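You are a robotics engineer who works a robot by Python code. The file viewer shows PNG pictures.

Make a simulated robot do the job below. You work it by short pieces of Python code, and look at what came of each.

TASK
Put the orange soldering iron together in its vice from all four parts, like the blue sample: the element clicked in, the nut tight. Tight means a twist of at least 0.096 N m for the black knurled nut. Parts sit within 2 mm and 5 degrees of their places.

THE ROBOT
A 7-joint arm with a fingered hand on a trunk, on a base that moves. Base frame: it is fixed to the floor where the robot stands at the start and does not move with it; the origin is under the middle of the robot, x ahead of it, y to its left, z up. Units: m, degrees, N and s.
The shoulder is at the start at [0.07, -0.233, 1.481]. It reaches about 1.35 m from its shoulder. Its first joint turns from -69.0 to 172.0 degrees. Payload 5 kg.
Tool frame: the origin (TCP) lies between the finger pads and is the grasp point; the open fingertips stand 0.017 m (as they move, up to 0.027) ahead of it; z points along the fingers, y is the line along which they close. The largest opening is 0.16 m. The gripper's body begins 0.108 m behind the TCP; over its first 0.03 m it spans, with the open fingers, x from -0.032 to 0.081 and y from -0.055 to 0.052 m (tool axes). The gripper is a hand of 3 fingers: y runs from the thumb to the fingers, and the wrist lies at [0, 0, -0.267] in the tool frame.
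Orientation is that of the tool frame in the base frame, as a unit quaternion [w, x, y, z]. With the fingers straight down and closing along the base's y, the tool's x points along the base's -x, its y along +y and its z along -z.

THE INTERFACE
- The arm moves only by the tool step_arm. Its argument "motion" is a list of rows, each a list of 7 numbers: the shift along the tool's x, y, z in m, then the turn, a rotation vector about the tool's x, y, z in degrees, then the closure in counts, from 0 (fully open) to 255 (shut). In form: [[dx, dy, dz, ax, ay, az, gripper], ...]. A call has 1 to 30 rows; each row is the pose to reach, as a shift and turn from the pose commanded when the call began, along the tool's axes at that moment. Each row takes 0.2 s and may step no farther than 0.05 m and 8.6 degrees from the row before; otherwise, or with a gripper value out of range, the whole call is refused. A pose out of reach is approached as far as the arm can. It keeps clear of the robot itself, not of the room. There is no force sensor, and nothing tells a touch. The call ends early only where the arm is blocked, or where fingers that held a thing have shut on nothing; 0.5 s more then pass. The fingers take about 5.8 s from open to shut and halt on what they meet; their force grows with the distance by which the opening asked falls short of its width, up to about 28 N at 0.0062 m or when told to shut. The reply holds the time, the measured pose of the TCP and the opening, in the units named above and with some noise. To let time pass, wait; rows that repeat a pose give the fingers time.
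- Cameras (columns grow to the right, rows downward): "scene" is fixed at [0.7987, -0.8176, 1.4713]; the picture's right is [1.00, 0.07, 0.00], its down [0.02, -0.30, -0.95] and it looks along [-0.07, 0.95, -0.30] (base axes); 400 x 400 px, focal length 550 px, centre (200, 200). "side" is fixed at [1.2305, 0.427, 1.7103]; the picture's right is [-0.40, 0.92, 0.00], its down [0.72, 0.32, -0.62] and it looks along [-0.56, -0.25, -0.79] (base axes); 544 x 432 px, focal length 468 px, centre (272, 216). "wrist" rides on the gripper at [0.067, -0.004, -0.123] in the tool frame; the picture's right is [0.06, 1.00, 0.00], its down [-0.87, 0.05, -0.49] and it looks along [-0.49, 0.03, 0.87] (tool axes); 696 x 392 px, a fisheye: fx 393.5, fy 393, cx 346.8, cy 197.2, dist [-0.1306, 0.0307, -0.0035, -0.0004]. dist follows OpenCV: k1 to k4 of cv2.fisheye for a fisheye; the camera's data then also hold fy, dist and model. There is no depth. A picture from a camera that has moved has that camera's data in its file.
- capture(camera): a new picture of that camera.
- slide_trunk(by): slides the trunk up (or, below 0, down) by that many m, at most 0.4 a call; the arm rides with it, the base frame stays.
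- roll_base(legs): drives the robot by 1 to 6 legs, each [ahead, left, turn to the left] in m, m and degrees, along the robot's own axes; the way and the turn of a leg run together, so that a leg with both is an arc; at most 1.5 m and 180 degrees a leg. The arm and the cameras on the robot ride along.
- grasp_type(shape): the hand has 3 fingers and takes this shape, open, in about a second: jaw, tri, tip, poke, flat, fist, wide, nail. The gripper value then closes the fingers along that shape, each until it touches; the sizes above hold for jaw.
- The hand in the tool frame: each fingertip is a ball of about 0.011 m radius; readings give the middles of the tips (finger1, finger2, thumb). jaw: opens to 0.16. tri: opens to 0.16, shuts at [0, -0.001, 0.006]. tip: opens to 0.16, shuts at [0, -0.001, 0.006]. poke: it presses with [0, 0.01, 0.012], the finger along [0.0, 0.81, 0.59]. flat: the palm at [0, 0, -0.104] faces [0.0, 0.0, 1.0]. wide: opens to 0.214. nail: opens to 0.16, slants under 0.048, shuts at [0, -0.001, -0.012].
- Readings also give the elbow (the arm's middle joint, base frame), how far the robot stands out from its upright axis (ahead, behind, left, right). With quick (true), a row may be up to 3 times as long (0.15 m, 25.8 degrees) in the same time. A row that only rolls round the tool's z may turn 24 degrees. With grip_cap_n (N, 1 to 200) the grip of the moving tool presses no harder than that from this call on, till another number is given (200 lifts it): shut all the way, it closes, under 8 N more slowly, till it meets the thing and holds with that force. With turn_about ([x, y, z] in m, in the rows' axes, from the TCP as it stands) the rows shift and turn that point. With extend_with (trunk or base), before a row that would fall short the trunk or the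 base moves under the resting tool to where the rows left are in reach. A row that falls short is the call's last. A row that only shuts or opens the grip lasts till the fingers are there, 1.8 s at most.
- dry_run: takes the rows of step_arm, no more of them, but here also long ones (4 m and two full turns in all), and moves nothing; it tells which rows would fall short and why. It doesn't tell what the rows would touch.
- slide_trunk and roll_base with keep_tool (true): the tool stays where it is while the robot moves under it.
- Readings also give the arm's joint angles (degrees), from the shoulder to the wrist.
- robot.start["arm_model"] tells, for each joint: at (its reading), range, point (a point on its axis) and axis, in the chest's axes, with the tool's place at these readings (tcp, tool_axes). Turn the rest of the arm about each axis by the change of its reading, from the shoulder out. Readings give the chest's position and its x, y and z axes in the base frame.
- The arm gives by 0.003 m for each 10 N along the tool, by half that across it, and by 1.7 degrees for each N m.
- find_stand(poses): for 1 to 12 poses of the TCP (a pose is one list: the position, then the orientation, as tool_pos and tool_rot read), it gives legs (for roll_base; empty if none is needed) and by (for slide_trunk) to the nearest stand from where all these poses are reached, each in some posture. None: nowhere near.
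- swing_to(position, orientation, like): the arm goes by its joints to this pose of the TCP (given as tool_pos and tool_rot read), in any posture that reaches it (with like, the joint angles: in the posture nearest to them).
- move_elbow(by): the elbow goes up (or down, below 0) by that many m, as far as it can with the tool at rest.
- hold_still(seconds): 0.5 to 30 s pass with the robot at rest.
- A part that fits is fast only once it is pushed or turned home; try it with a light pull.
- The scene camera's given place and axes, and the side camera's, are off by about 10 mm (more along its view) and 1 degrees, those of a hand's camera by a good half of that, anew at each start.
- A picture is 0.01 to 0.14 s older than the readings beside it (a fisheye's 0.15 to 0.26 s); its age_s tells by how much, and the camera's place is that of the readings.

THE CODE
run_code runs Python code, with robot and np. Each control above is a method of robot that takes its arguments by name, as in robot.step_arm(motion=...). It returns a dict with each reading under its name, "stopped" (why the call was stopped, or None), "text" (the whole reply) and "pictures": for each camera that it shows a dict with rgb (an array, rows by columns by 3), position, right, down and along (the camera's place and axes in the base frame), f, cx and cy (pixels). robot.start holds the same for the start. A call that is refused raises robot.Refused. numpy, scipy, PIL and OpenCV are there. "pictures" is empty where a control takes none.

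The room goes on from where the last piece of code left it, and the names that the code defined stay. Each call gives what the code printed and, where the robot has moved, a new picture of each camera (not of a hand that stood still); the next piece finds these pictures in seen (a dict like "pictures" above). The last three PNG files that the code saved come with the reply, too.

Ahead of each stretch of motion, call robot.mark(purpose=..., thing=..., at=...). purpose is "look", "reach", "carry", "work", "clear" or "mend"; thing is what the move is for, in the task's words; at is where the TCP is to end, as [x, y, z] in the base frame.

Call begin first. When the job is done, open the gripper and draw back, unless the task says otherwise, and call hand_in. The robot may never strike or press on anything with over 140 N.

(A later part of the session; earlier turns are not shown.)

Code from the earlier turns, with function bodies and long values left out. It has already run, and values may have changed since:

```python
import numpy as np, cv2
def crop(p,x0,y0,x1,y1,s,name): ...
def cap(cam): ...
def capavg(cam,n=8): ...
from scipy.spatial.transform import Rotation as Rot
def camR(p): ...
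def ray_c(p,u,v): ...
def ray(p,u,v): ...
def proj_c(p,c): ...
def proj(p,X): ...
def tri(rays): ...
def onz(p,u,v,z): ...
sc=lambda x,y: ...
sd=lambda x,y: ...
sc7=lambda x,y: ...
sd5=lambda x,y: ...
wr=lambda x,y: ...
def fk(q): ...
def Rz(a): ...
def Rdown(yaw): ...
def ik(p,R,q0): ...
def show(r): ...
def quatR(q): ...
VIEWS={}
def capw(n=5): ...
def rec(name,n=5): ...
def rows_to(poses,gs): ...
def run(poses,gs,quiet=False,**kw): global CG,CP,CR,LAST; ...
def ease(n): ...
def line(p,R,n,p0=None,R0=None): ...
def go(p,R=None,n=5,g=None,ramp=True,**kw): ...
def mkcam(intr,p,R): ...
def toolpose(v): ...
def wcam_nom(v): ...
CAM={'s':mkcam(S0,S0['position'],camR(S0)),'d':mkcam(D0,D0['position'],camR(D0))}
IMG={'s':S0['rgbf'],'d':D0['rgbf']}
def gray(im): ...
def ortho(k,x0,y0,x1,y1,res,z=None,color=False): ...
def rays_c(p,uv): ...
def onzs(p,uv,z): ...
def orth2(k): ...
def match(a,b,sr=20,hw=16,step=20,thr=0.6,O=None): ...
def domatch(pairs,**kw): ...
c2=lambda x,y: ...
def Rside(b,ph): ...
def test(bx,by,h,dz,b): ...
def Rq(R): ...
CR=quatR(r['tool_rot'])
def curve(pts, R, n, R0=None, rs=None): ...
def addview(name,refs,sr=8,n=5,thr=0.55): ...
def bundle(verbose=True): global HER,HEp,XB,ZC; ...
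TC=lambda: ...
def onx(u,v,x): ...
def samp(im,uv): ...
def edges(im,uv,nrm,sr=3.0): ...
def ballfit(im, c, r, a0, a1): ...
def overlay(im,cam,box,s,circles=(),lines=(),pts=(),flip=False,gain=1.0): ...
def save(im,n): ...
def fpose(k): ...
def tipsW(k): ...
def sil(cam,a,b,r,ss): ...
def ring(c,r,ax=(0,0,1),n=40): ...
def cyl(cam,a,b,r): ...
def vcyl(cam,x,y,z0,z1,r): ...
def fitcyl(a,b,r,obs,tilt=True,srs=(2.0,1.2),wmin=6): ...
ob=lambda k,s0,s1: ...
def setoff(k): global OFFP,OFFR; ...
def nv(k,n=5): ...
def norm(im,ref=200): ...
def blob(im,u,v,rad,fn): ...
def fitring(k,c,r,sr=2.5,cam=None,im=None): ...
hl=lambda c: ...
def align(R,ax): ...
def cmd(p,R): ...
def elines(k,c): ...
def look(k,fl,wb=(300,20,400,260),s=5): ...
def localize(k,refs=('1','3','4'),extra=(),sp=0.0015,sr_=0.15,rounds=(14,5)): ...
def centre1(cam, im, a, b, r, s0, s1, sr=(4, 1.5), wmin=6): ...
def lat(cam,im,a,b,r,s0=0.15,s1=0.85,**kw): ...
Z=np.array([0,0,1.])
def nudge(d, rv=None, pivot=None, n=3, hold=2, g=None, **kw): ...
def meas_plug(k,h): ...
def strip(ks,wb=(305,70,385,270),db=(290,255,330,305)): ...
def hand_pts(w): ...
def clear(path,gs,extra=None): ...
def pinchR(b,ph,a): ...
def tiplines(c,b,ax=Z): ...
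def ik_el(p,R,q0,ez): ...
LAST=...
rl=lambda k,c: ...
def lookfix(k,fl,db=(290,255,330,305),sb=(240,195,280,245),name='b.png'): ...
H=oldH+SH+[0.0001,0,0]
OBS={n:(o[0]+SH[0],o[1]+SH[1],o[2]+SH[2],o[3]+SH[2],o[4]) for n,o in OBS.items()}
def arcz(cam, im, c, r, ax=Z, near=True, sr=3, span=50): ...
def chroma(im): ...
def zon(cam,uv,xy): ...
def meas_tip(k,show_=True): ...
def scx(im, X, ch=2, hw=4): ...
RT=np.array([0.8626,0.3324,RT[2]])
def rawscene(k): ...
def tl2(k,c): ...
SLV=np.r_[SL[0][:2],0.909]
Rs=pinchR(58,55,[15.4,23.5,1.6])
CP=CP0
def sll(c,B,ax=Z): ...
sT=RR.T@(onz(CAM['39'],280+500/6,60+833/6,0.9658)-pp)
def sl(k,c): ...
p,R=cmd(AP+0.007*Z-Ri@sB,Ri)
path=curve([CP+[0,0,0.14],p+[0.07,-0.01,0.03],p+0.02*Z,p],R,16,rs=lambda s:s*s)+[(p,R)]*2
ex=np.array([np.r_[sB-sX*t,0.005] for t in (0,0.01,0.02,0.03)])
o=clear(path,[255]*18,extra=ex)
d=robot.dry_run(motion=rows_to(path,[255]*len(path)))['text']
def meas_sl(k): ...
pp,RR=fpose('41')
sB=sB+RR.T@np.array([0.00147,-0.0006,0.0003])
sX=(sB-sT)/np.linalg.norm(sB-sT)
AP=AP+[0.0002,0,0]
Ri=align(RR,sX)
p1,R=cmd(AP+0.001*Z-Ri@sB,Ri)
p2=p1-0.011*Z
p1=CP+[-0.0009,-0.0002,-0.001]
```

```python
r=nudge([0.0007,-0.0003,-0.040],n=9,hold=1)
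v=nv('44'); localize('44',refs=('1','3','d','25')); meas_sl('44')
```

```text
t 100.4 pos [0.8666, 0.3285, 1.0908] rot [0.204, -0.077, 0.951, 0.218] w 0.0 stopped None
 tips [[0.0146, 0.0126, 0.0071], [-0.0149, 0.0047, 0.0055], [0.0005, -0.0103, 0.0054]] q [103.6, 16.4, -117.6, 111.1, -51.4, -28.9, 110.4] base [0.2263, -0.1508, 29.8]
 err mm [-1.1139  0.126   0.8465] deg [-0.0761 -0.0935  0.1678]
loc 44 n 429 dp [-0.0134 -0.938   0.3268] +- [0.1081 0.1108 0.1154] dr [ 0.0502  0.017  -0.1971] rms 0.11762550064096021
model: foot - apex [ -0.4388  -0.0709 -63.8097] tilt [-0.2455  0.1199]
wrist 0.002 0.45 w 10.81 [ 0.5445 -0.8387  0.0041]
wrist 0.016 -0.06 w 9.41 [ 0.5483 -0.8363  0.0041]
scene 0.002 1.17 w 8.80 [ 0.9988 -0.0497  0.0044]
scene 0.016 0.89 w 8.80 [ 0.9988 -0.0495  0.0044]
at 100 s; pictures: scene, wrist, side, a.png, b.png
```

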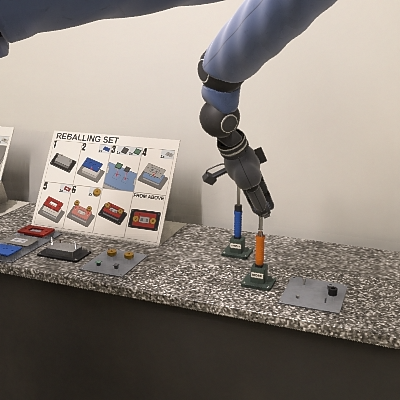

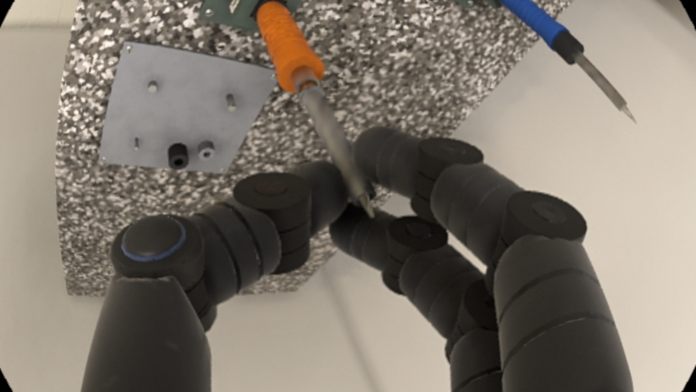

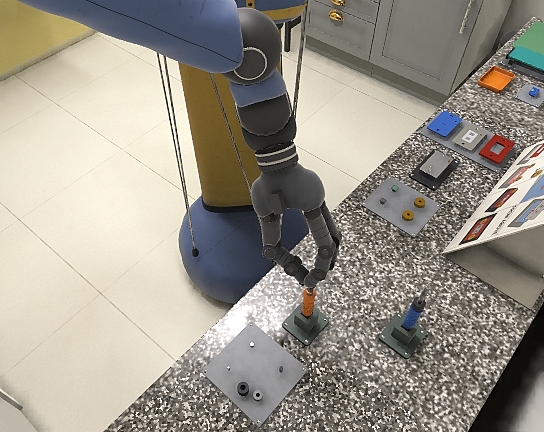

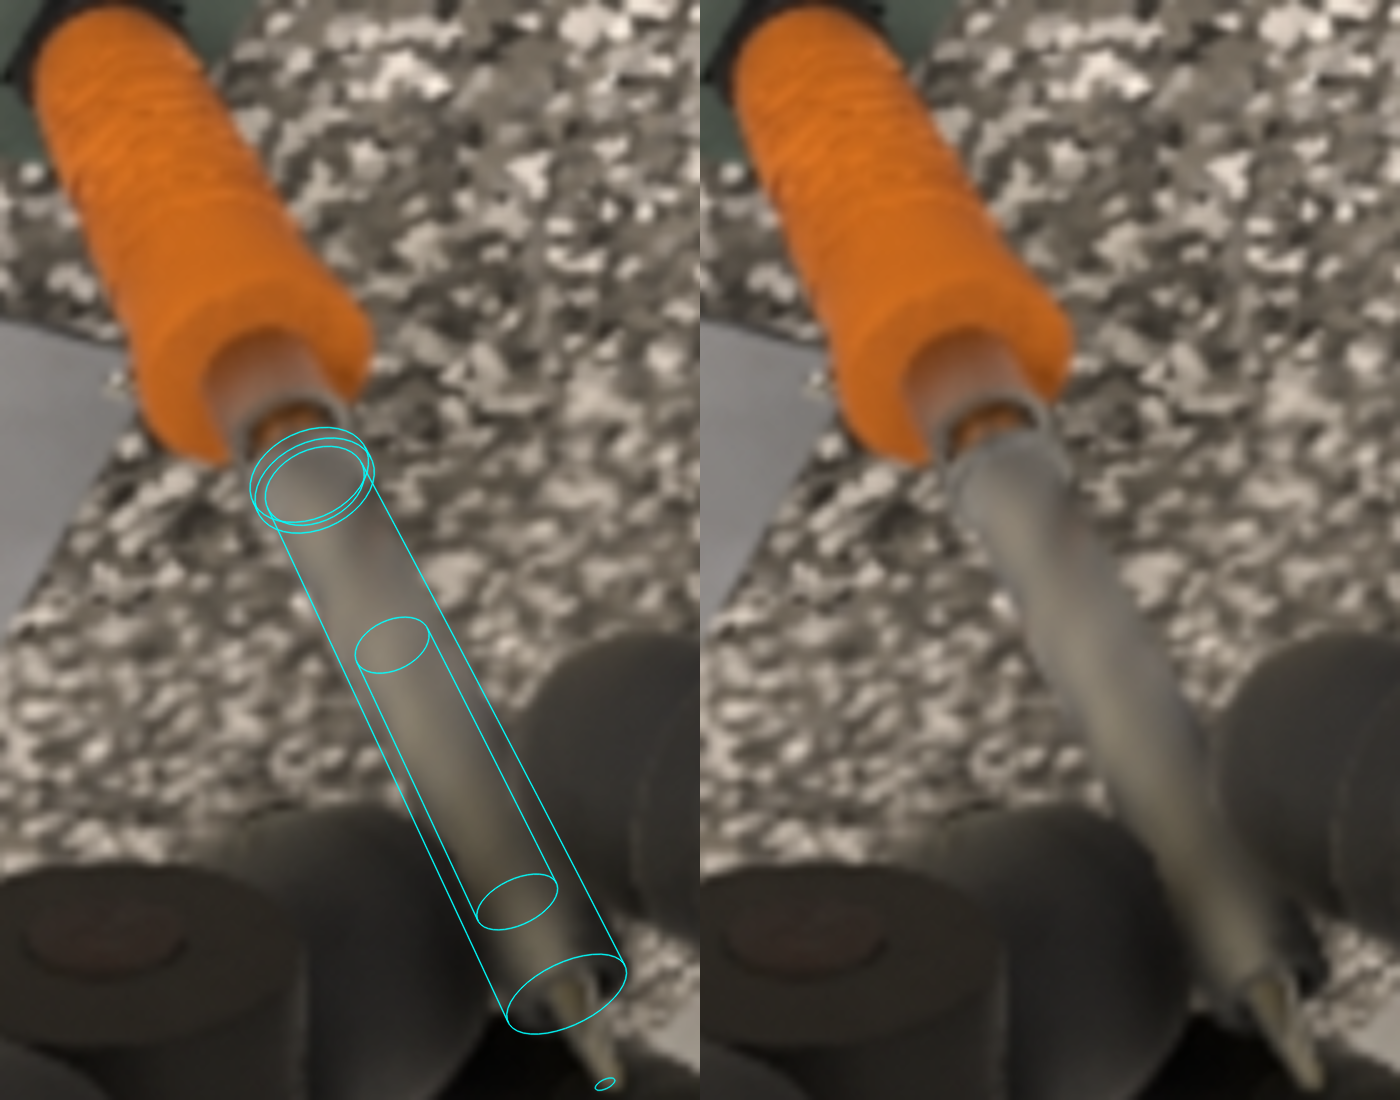

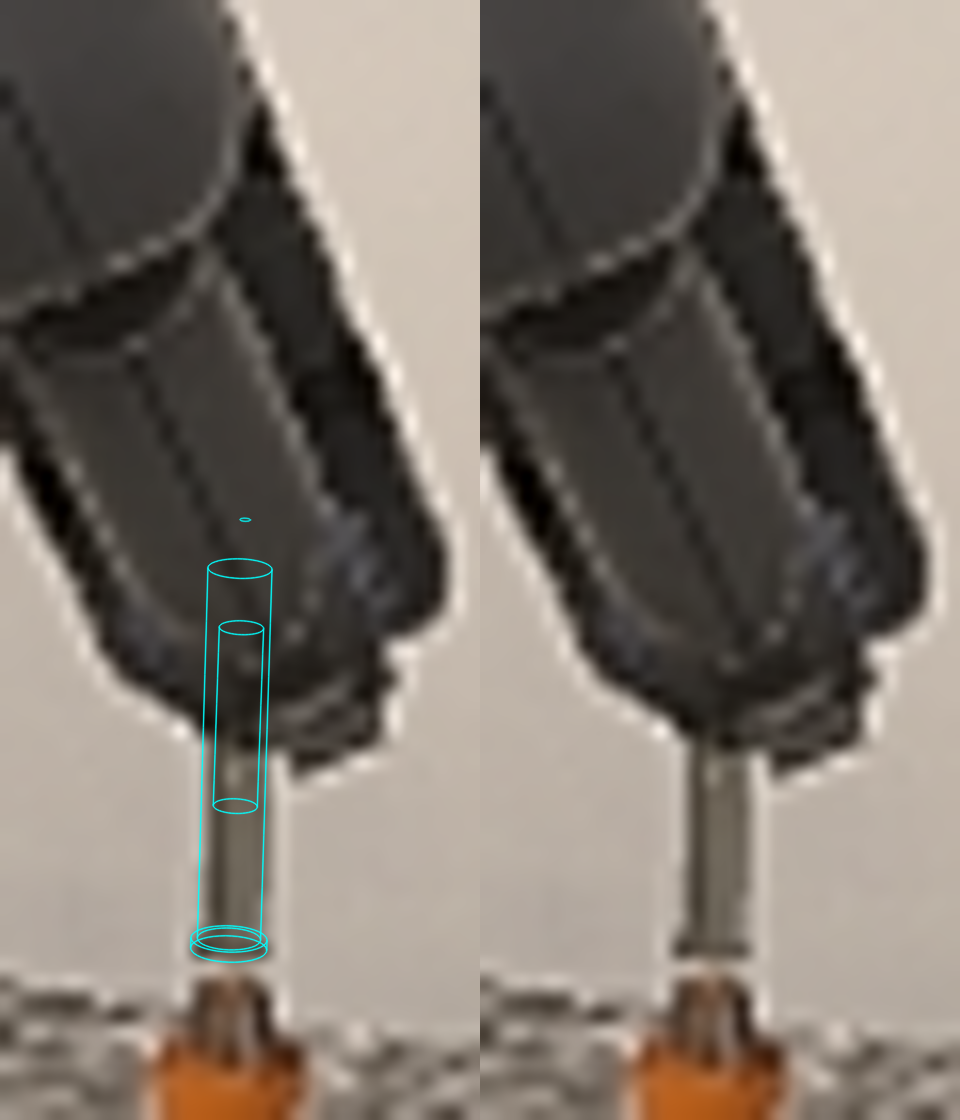

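```python
r=nudge([0,0,-0.0065],n=4,hold=0)
robot.mark(purpose='clear',thing='sleeve',at=[float(x) for x in CP])
r=run([(CP,CR)]*3,[215]*3)
v=nv('45'); localize('45',refs=('1','3','d','25'))
k='45'; c=CAM[k]; fl=lambda k,c: sll(c,H+[-0.0002,0,0.0002])+[ring(AP,0.0007)]
save(np.hstack([overlay(IMG[k],c,(270,40,410,250),5,lines=fl(k,c)+hl(c)),overlay(IMG[k],c,(270,40,410,250),5,gain=1.2)]),'a.png')
NU=fitcyl([1.0229,0.2806,0.910],[1.0229,0.2806,0.923],0.0095,[ob(k,0.1,0.9) for k in ('2','3','25','37','38','39','40')],tilt=False,srs=(2,1))
NUT=np.r_[NU[0][:2],0.909]
for k in ('25','38','40'): print(k,arcz(CAM[k],IMG[k],NUT,NU[2]),arcz(CAM[k],IMG[k],NUT+0.0155*Z,NU[2],near=False),fitring(k,NUT+0.0155*Z,0.0047,1.5))
k='38'; u=proj(CAM[k],NUT+0.008*Z).astype(int)
save(overlay(IMG[k],CAM[k],(u[0]-40,u[1]-40,u[0]+40,u[1]+40),10,gain=2.2),'b.png')
```

```text
t 101.7 pos [0.8661, 0.3278, 1.0842] rot [0.204, -0.077, 0.951, 0.218] w 0.0 stopped None
 tips [[0.0146, 0.0126, 0.0071], [-0.0149, 0.0047, 0.0055], [0.0005, -0.0103, 0.0054]] q [103.1, 16.5, -117.7, 111.0, -51.1, -29.4, 110.1] base [0.2263, -0.1508, 29.8]
 err mm [-1.6139 -0.574   0.7465] deg [-0.0761 -0.0935  0.1678]
t 103.5 pos [0.8663, 0.3275, 1.084] rot [0.204, -0.077, 0.951, 0.218] w 0.0234 stopped None
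 tips [[0.0147, 0.0231, 0.007], [-0.0142, 0.0228, 0.0076], [-0.0004, -0.0236, 0.0045]] q [103.1, 16.5, -117.7, 111.0, -51.1, -29.4, 110.0] base [0.2263, -0.1508, 29.8]
 err mm [-1.4139 -0.874   0.5465] deg [-0.0761 -0.0935  0.1678]
loc 45 n 506 dp [ 0.5587 -0.5749 -0.009 ] +- [0.0799 0.1004 0.0929] dr [ 0.0635 -0.0101 -0.1771] rms 0.13343903198623108
fit [1.0234 0.2805 0.91  ] [1.0234 0.2805 0.923 ] D 18.99 [(25, 0.12), (25, -0.12), (25, -0.0), (25, -0.12), (25, -0.5), (22, 0.27), (25, -0.0), (25, -0.25), (25, -0.0), (25, 0.01), (25, 0.13), (25, 0.01), (25, 0.13), (25, -0.12)]
25 [1.0234 0.2805 0.9093] [1.0234 0.2805 0.9242] (array([1.0228, 0.2805, 0.9245]), np.float64(0.004387185541234945), np.float64(0.1526668888837723))
38 [1.0234 0.2805 0.909 ] [1.0234 0.2805 0.9242] (array([1.0227, 0.2805, 0.9245]), np.float64(0.004474977041816681), np.float64(0.11443815387189553))
40 [1.0234 0.2805 0.909 ] [1.0234 0.2805 0.9241] (array([1.0229, 0.2805, 0.9245]), np.float64(0.0044945782531300715), np.float64(0.07214650115444628))
at 104 s; pictures: scene, wrist, side, a.png, b.png
```

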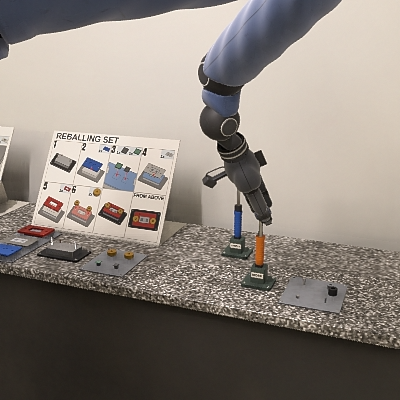

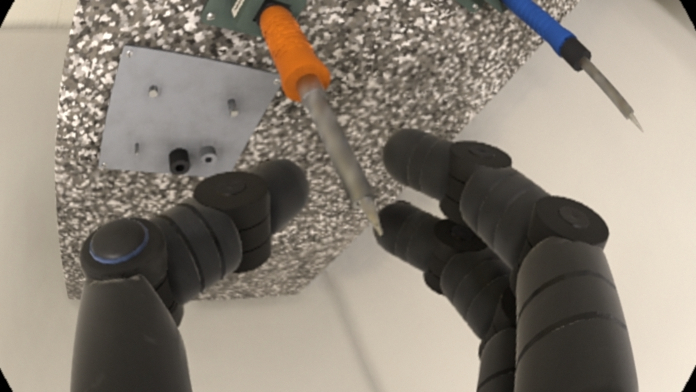

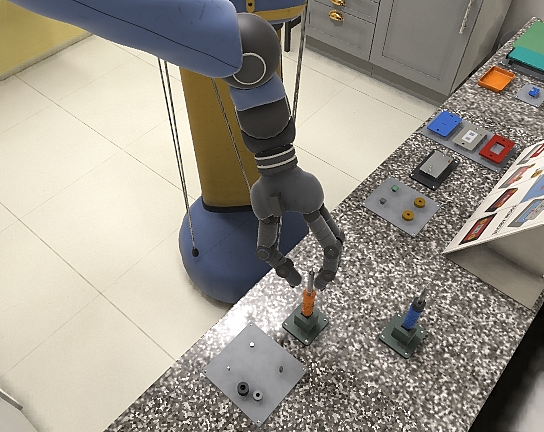

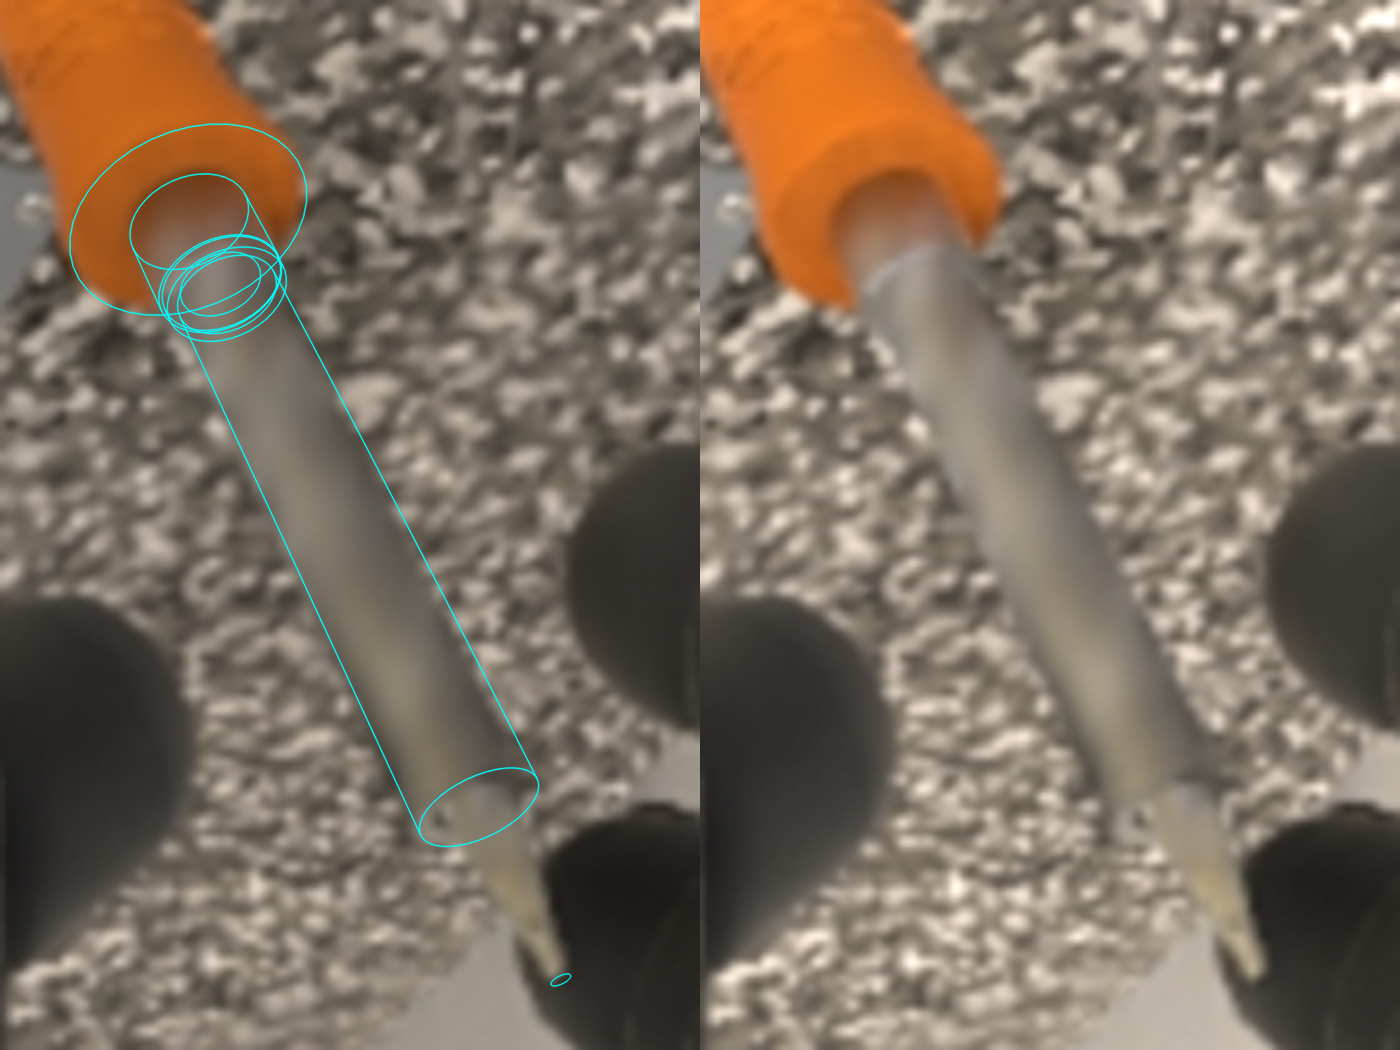

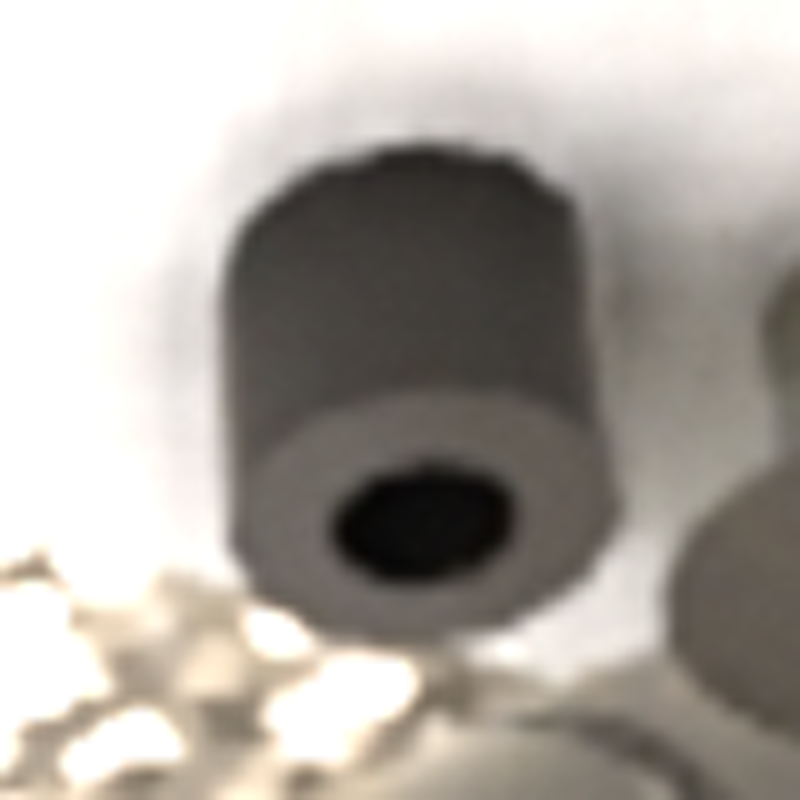

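```python
OBS['rod']=(RT[0],RT[1],1.03,1.090,0.0045); OBS['peg2']=(SLV[0],SLV[1],0.9,0.927,0.003); OBS['nut']=(NUT[0],NUT[1],0.9,0.9242,0.0095)
Rn=Rdown(108); NC=np.array([0,0.0032,0])
pn=np.r_[NUT[:2],0.909+0.0182]-Rn@NC
setoff('38'); OFFT=VIEWS['38']['cmd'][1].T@OFFP*0.5
p,R=cmd(pn+0.025*Z,Rn)
pre=[(CP+z*Z,CR) for z in (0.008,0.021,0.036)]
CP0=CP; CP=pre[-1][0]
path=pre+curve([CP+[0.015,-0.005,0.04],[1.0,0.28,1.14],p+[0,0,0.08],p],R,19)+[(p,R)]; CP=CP0
gs=[215]*3+[208]*20
o=clear(path,gs); print(np.round(np.array(o['rod'])*1000),np.round(np.array(o['apex'])*1000))
clear([cmd(pn,Rn)],[208]); clear([cmd(pn,Rn)],[238])
d=robot.dry_run(motion=rows_to(path,gs))['text']; print(d)
if d.startswith('every row') and min(o['rod'][3:])>0.01 and min(o['apex'][3:])>0.01:
    robot.mark(purpose='reach',thing='black knurled nut',at=[float(x) for x in pn])
    r=run(path,gs); v=nv('46'); localize('46',refs=('1','3','d','25')); setoff('46'); OFFT=CR.T@OFFP
    def nutl(c,B,ax=Z): return cyl(c,B,B+0.0151*ax,0.0095)+[ring(B+0.0151*ax,0.0046,ax)]
    k='46'; pp,RR=fpose(k); print((pp-pn)*1000)
    save(overlay(IMG[k],CAM[k],(230,60,480,270),5,tipsW(k),lines=nutl(CAM[k],NUT),gain=1.3),'a.png')
    im=v['s']['rgbf']; box=(225,175,280,245); save(np.hstack([overlay(im,CAM['s'],box,13,lines=fl(k,CAM['s'])),overlay(im,CAM['s'],box,13)]),'b.png')
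```

```text
off [-0.1975 -0.1085 -2.8563] [-0.0175 -0.0248  0.1573]
{'handle': (37, 0), 'rod': (6, 0), 'vice': (94, 22), 'sample': (128, 0), 'nut': (16, 21), 'holder': (25, 22), 'peg': (19, 21), 'apex': (9, 0), 'peg2': (39, 22), 'mat': (25, 21)}
[  6.  10.  16.  22.  28.  30.  31.  33.  35.  41.  51.  59.  68.  79.  84.  87.  92.  96.  99. 101. 102. 104. 104.] [  9.   9.  14.  17.  18.  18.  19.  21.  27.  37.  47.  56.  68.  80.  84.  89.  96. 102. 109. 113. 113. 113. 113.]
{'handle': (96, 0), 'rod': (109, 0), 'vice': (88, 0), 'sample': (248, 0), 'nut': (6, 0), 'holder': (13, 0), 'peg': (4, 0), 'apex': (115, 0), 'peg2': (33, 0), 'mat': (0, 0)}
{'handle': (99, 0), 'rod': (109, 0), 'vice': (92, 0), 'sample': (249, 0), 'nut': (-2, 0), 'holder': (4, 0), 'peg': (10, 0), 'apex': (115, 0), 'peg2': (34, 0), 'mat': (0, 0)}
every row is in reach
fingertips at the last pose, as now bent (base frame): [[1.009, 0.259, 0.945], [1.0, 0.288, 0.945], [1.049, 0.288, 0.947]]
t 108.4 pos [1.0267, 0.2808, 0.9514] rot [0.002, 0.811, -0.586, 0.001] w 0.0279 stopped None
 tips [[0.0147, 0.0248, 0.0068], [-0.0148, 0.025, 0.0062], [0.0003, -0.0272, 0.0059]] q [96.2, 9.0, -126.4, 70.1, -58.2, 17.0, -14.4] base [0.2263, -0.1508, 29.8]
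 err mm [-0.4041 -0.1063  0.3149] deg [-0.2352  0.0665  0.1415]
loc 46 n 447 dp [ 0.1479 -0.2913  1.3966] +- [0.038  0.0296 0.0516] dr [ 0.1781 -0.0456 -0.5775] rms 0.18609257650171088
off [ 1.0508 -0.2941 -1.3479] [ 0.0569 -0.0219  0.4359]
[-0.3436 -0.2619 25.233 ]
at 108 s; pictures: scene, wrist, side, a.png, b.png
```

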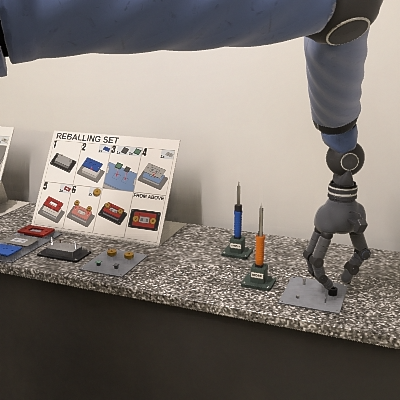

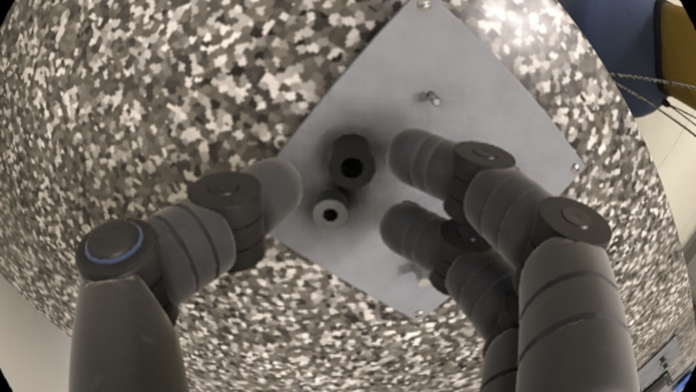

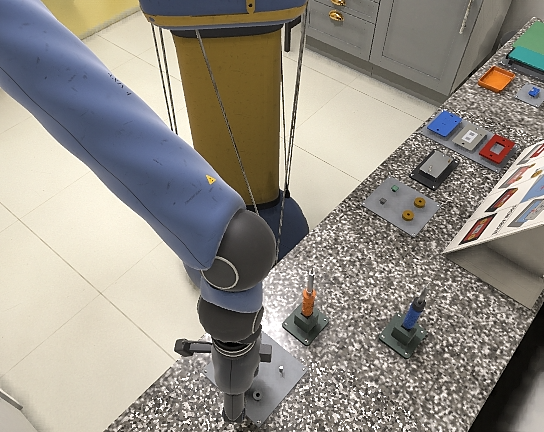

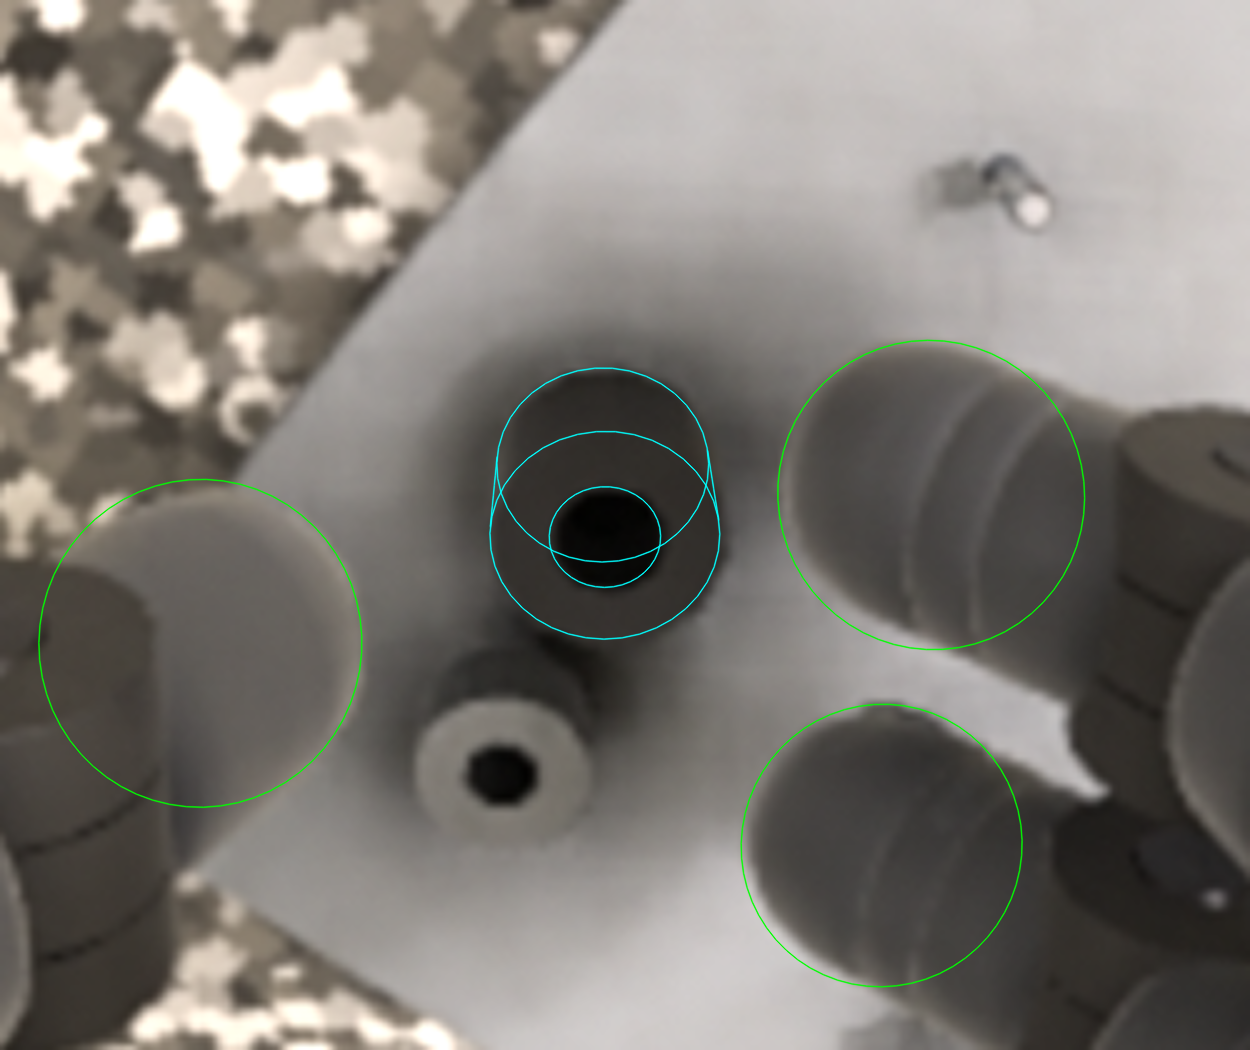

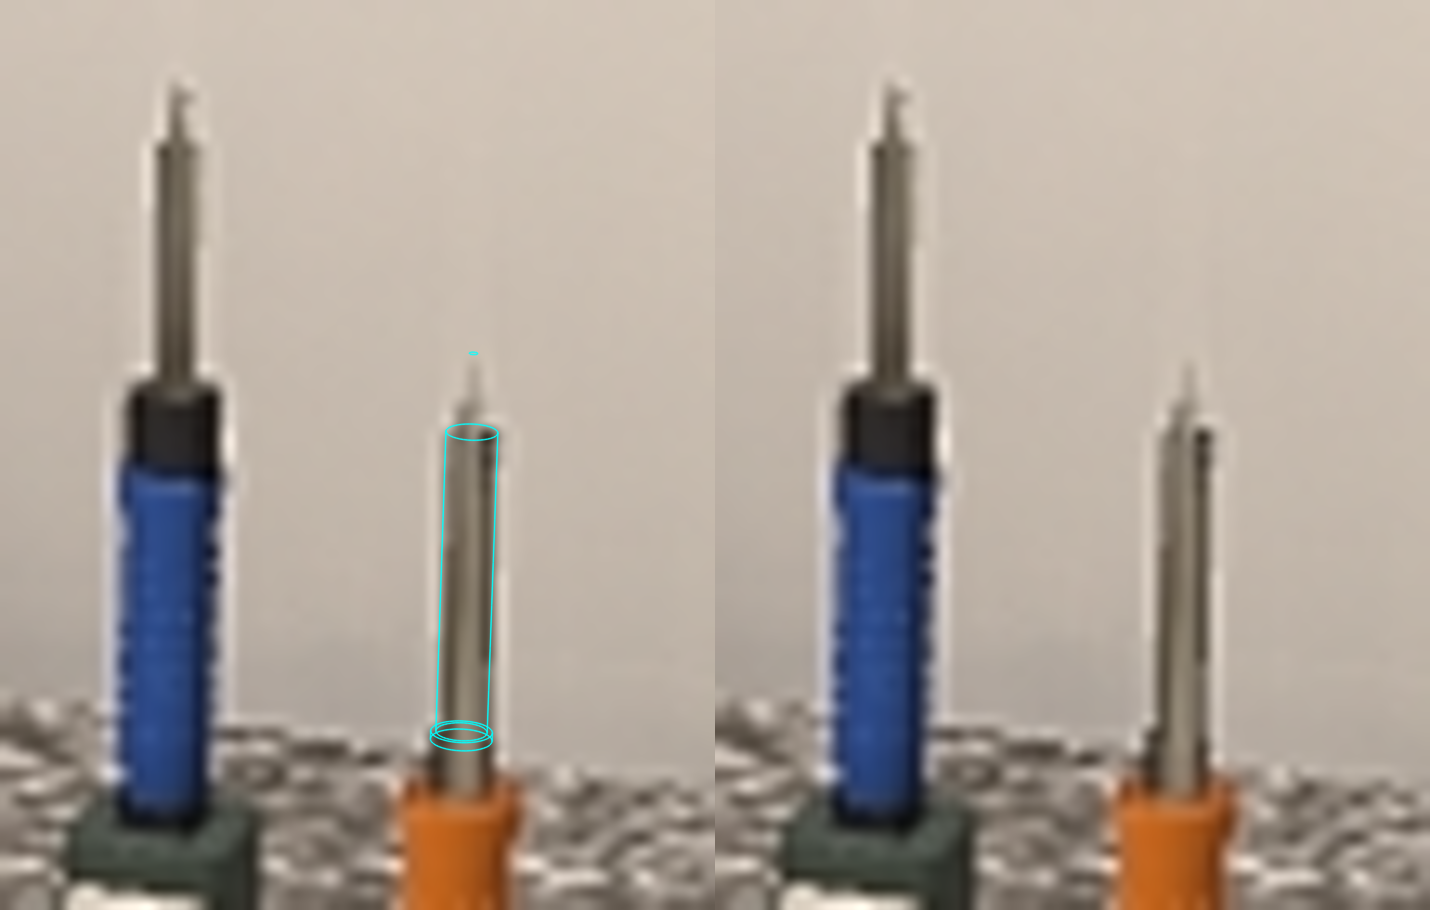

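```python
NUT[0]=1.0231; pn=np.r_[NUT[:2],0.9272]-Rn@NC
p,R=cmd(pn,Rn); r=run(line(p,R,5)+[(p,R)],[214]*6); v=nv('47'); localize('47',refs=('1','3','d','25'))
k='47'; pp,RR=fpose(k); print((pp-pn)*1000,np.degrees(Rot.from_matrix(RR@Rn.T).as_rotvec()))
save(overlay(IMG[k],CAM[k],(230,90,480,280),5,tipsW(k),lines=nutl(CAM[k],NUT),gain=1.5),'a.png')
save(overlay(v['s']['rgbf'],CAM['s'],(305,265,360,310),18,tipsW(k),gain=1.5),'b.png')
```

```text
t 109.6 pos [1.0251, 0.282, 0.9273] rot [0.001, 0.81, -0.586, 0.001] w 0.0258 stopped None
 tips [[0.0156, 0.0231, 0.0059], [-0.0158, 0.0227, 0.0059], [0.0001, -0.0246, 0.0049]] q [94.5, 8.4, -126.7, 68.7, -57.4, 16.2, -14.7] base [0.2263, -0.1508, 29.8]
 err mm [-2.0928  0.8343  1.4485] deg [-0.2169 -0.0042 -0.2042]
loc 47 n 341 dp [ 1.1875 -1.3385  1.558 ] +- [0.0342 0.0267 0.0493] dr [-0.1725 -0.1356 -0.1434] rms 0.1904369152866776
[-0.6539 -0.1158  1.2892] [-0.3329 -0.1604  0.0883]
at 110 s; pictures: scene, wrist, side, a.png, b.png
```

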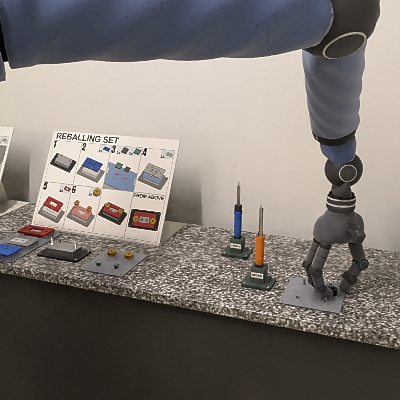

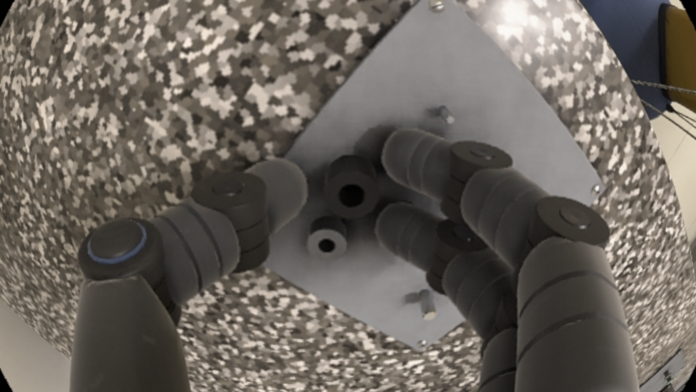

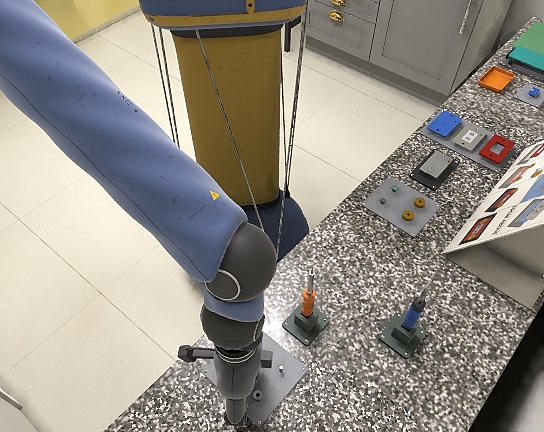

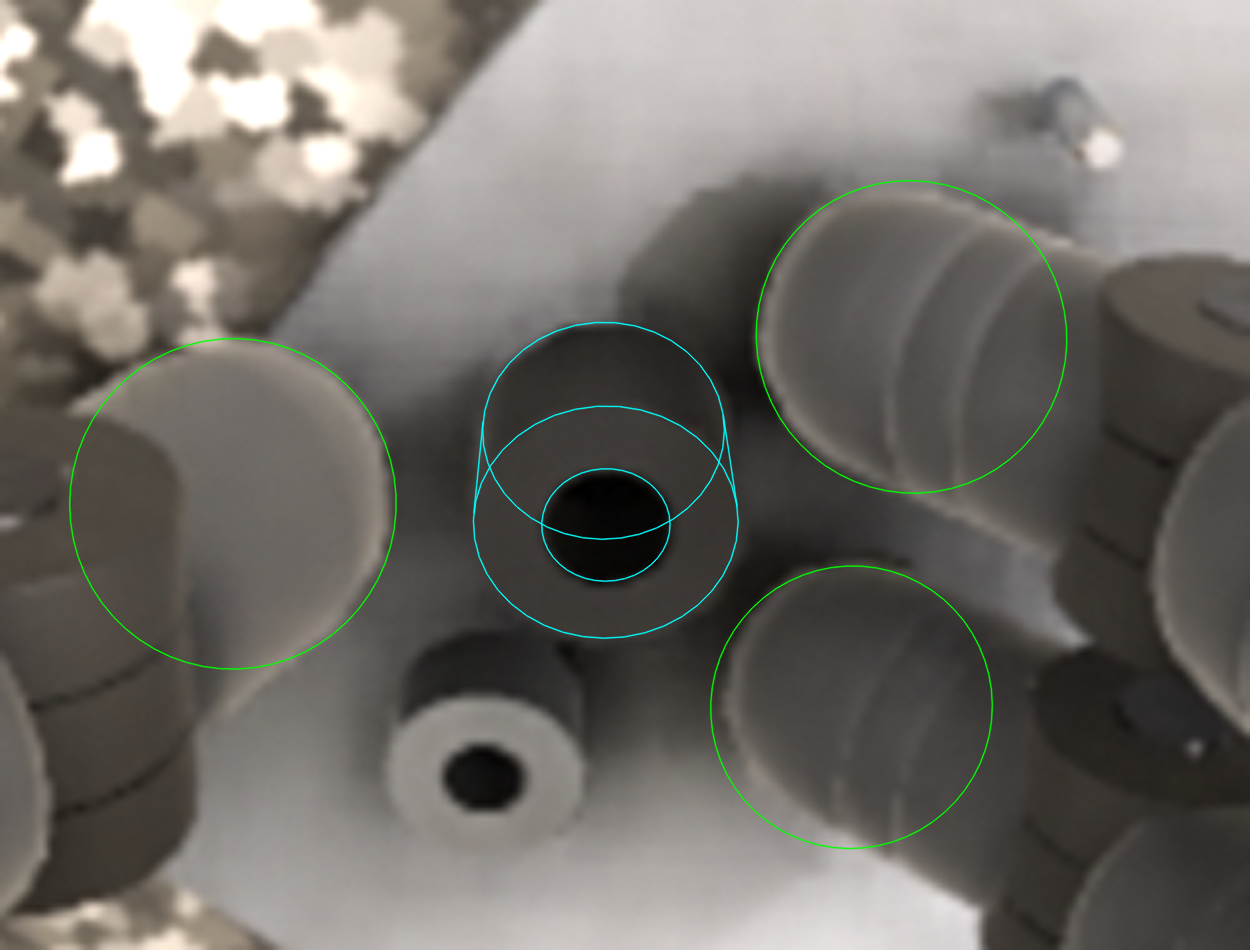

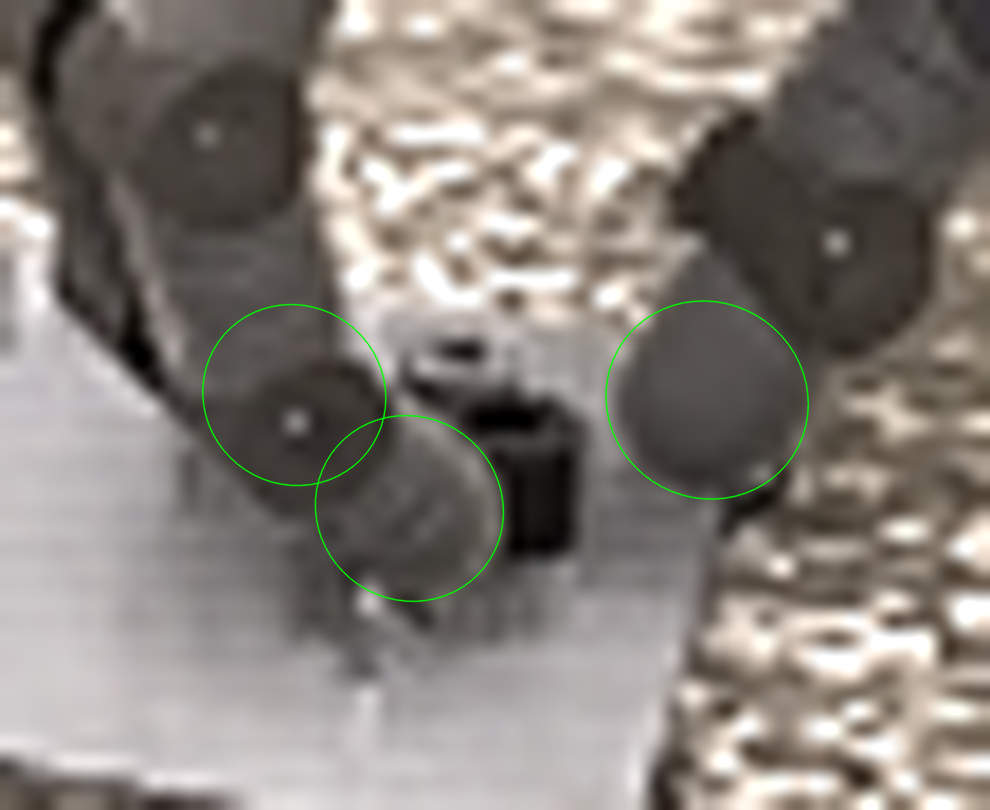

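```python
r=run([(CP,CR)]*3,[255]*3,grip_cap_n=5); v=nv('48'); localize('48',refs=('1','3','d','25'))
k='48'; pp,RR=fpose(k); print((pp-pn)*1000,np.degrees(Rot.from_matrix(RR@Rn.T).as_rotvec()))
save(np.hstack([overlay(norm(IMG[k]),CAM[k],(290,120,420,260),5,tipsW(k),lines=nutl(CAM[k],NUT),gain=1.3),overlay(norm(IMG[k]),CAM[k],(290,120,420,260),5,gain=1.5)]),'a.png')
save(overlay(v['s']['rgbf'],CAM['s'],(305,265,360,310),18,tipsW(k),gain=1.5),'b.png')
```

```text
t 111.3 pos [1.0251, 0.2821, 0.9272] rot [0.0, 0.81, -0.587, 0.002] w 0.0087 stopped None
 tips [[0.0148, 0.0138, 0.0067], [-0.0143, 0.0147, 0.006], [0.0005, -0.0164, 0.0049]] q [94.5, 8.4, -126.7, 68.7, -57.4, 16.1, -14.7] base [0.2263, -0.1508, 29.8]
 err mm [-2.0928  0.9343  1.3485] deg [-0.1909 -0.1641 -0.2971]
loc 48 n 350 dp [ 0.9724 -1.0375  0.5351] +- [0.0326 0.0257 0.0462] dr [-0.1273 -0.0513 -0.0597] rms 0.182954999108625
[-0.8684  0.2857  0.166 ] [-0.2621 -0.2364  0.0794]
at 111 s; pictures: scene, wrist, side, a.png, b.png
```

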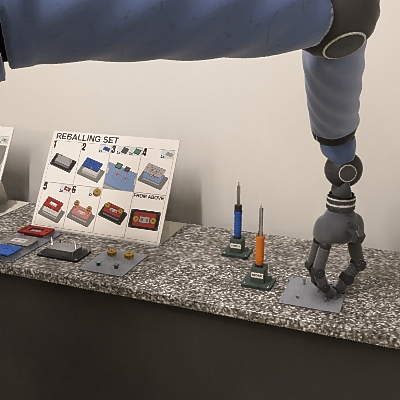

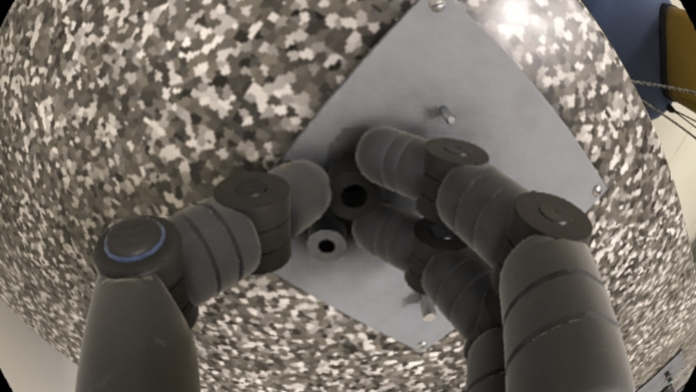

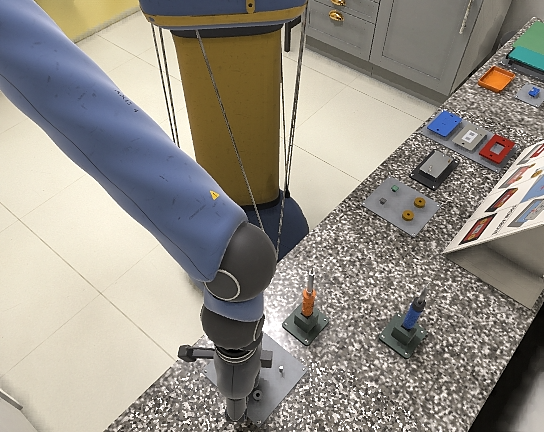

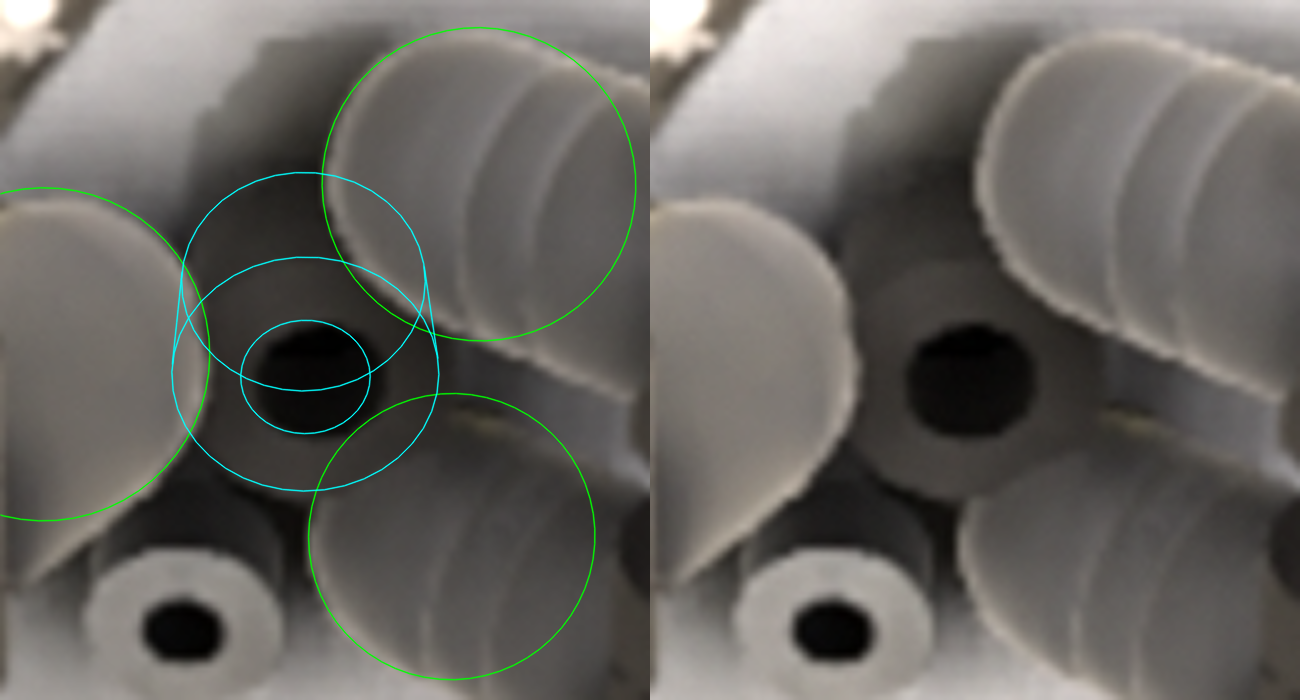

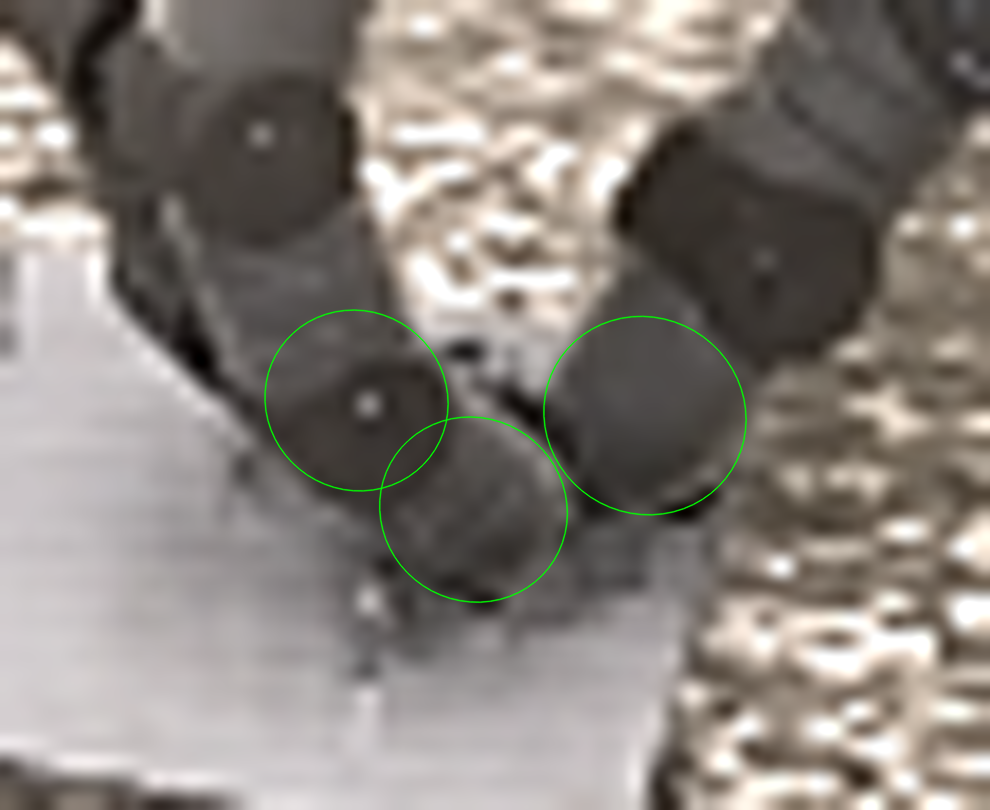

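```python
c48,r48,_=fitring('48',NUT+0.0151*Z+[-0.001,0,0],0.0045,2); pp,RR=fpose('48'); nT=RR.T@(c48-pp); nX=RR.T@-Z; nB=nT+0.0151*nX; print(c48,r48,nT,nB)
robot.mark(purpose='carry',thing='black knurled nut',at=[float(x) for x in H+0.015*Z])
r=run([(CP+z*Z,CR) for z in (0.003,0.009,0.015)],[255]*3); v=nv('49'); localize('49',refs=('1','3','d','25'))
def nl(k,c):
    p,R=fpose(k); return nutl(c,p+R@nB,-R@nX)
def nuttop(k):
    p,R=fpose(k); c,r_,s=fitring(k,p+R@nT,0.0045,2.5,im=norm(IMG[k])*2); print('nut hole in hand',(R.T@(c-p)-nT)*1000,'r',r_*1000,s)
nuttop('49'); k='49'
save(np.hstack([overlay(norm(IMG[k]),CAM[k],(290,120,420,260),5,lines=nl(k,CAM[k]),gain=1.3),overlay(norm(IMG[k]),CAM[k],(290,120,420,260),5,gain=1.5)]),'a.png')
save(overlay(v['s']['rgbf'],CAM['s'],(305,265,360,310),18,lines=nl(k,CAM['s']),gain=1.5),'b.png')
q=np.array(LAST['joint angles'])
for yaw in (108,180,240,255):
    for z in (1.135,1.045):
        q,e,el=ik_el(np.r_[H[:2],z],Rdown(yaw),q,1.62); print(yaw,z,q.round(0),e)
```

```text
[1.0219 0.2805 0.9241] 0.004663349610185327 [0.0002 0.0036 0.0033] [0.0001 0.0036 0.0184]
t 112.2 pos [1.0278, 0.2813, 0.942] rot [0.0, 0.81, -0.587, 0.002] w 0.0082 stopped None
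 tips [[0.0148, 0.0138, 0.0067], [-0.0143, 0.0147, 0.006], [0.0005, -0.0164, 0.0049]] q [95.4, 8.8, -126.3, 69.3, -58.1, 16.5, -14.7] base [0.2262, -0.1508, 29.8]
 err mm [0.6072 0.1343 1.1485] deg [-0.1909 -0.1641 -0.2971]
loc 49 n 415 dp [-0.8113 -0.3039 -0.7081] +- [0.0347 0.0266 0.0468] dr [-0.0851 -0.05   -0.0483] rms 0.19500649347357316
nut hole in hand [0.2787 0.146  0.001 ] r 4.595564588349566 0.1611891794765132
108 1.135 [ 106.    7. -113.   87.  -70.   17.    1.] 0.0
108 1.045 [ 107.    3. -127.   87.  -55.   19.    6.] 0.0
180 1.135 [ 106.    7. -113.   87.  -70.   17.  -71.] 0.0
180 1.045 [ 107.    3. -127.   87.  -55.   19.  -66.] 0.0
240 1.135 [ 106.    7. -113.   87.  -70.   17. -131.] 0.0
240 1.045 [ 107.    3. -127.   87.  -55.   19. -126.] 0.0
255 1.135 [ 106.    7. -113.   87.  -70.   17. -146.] 0.0
255 1.045 [ 107.    3. -127.   87.  -55.   19. -141.] 0.0
at 112 s; pictures: scene, wrist, side, a.png, b.png
```

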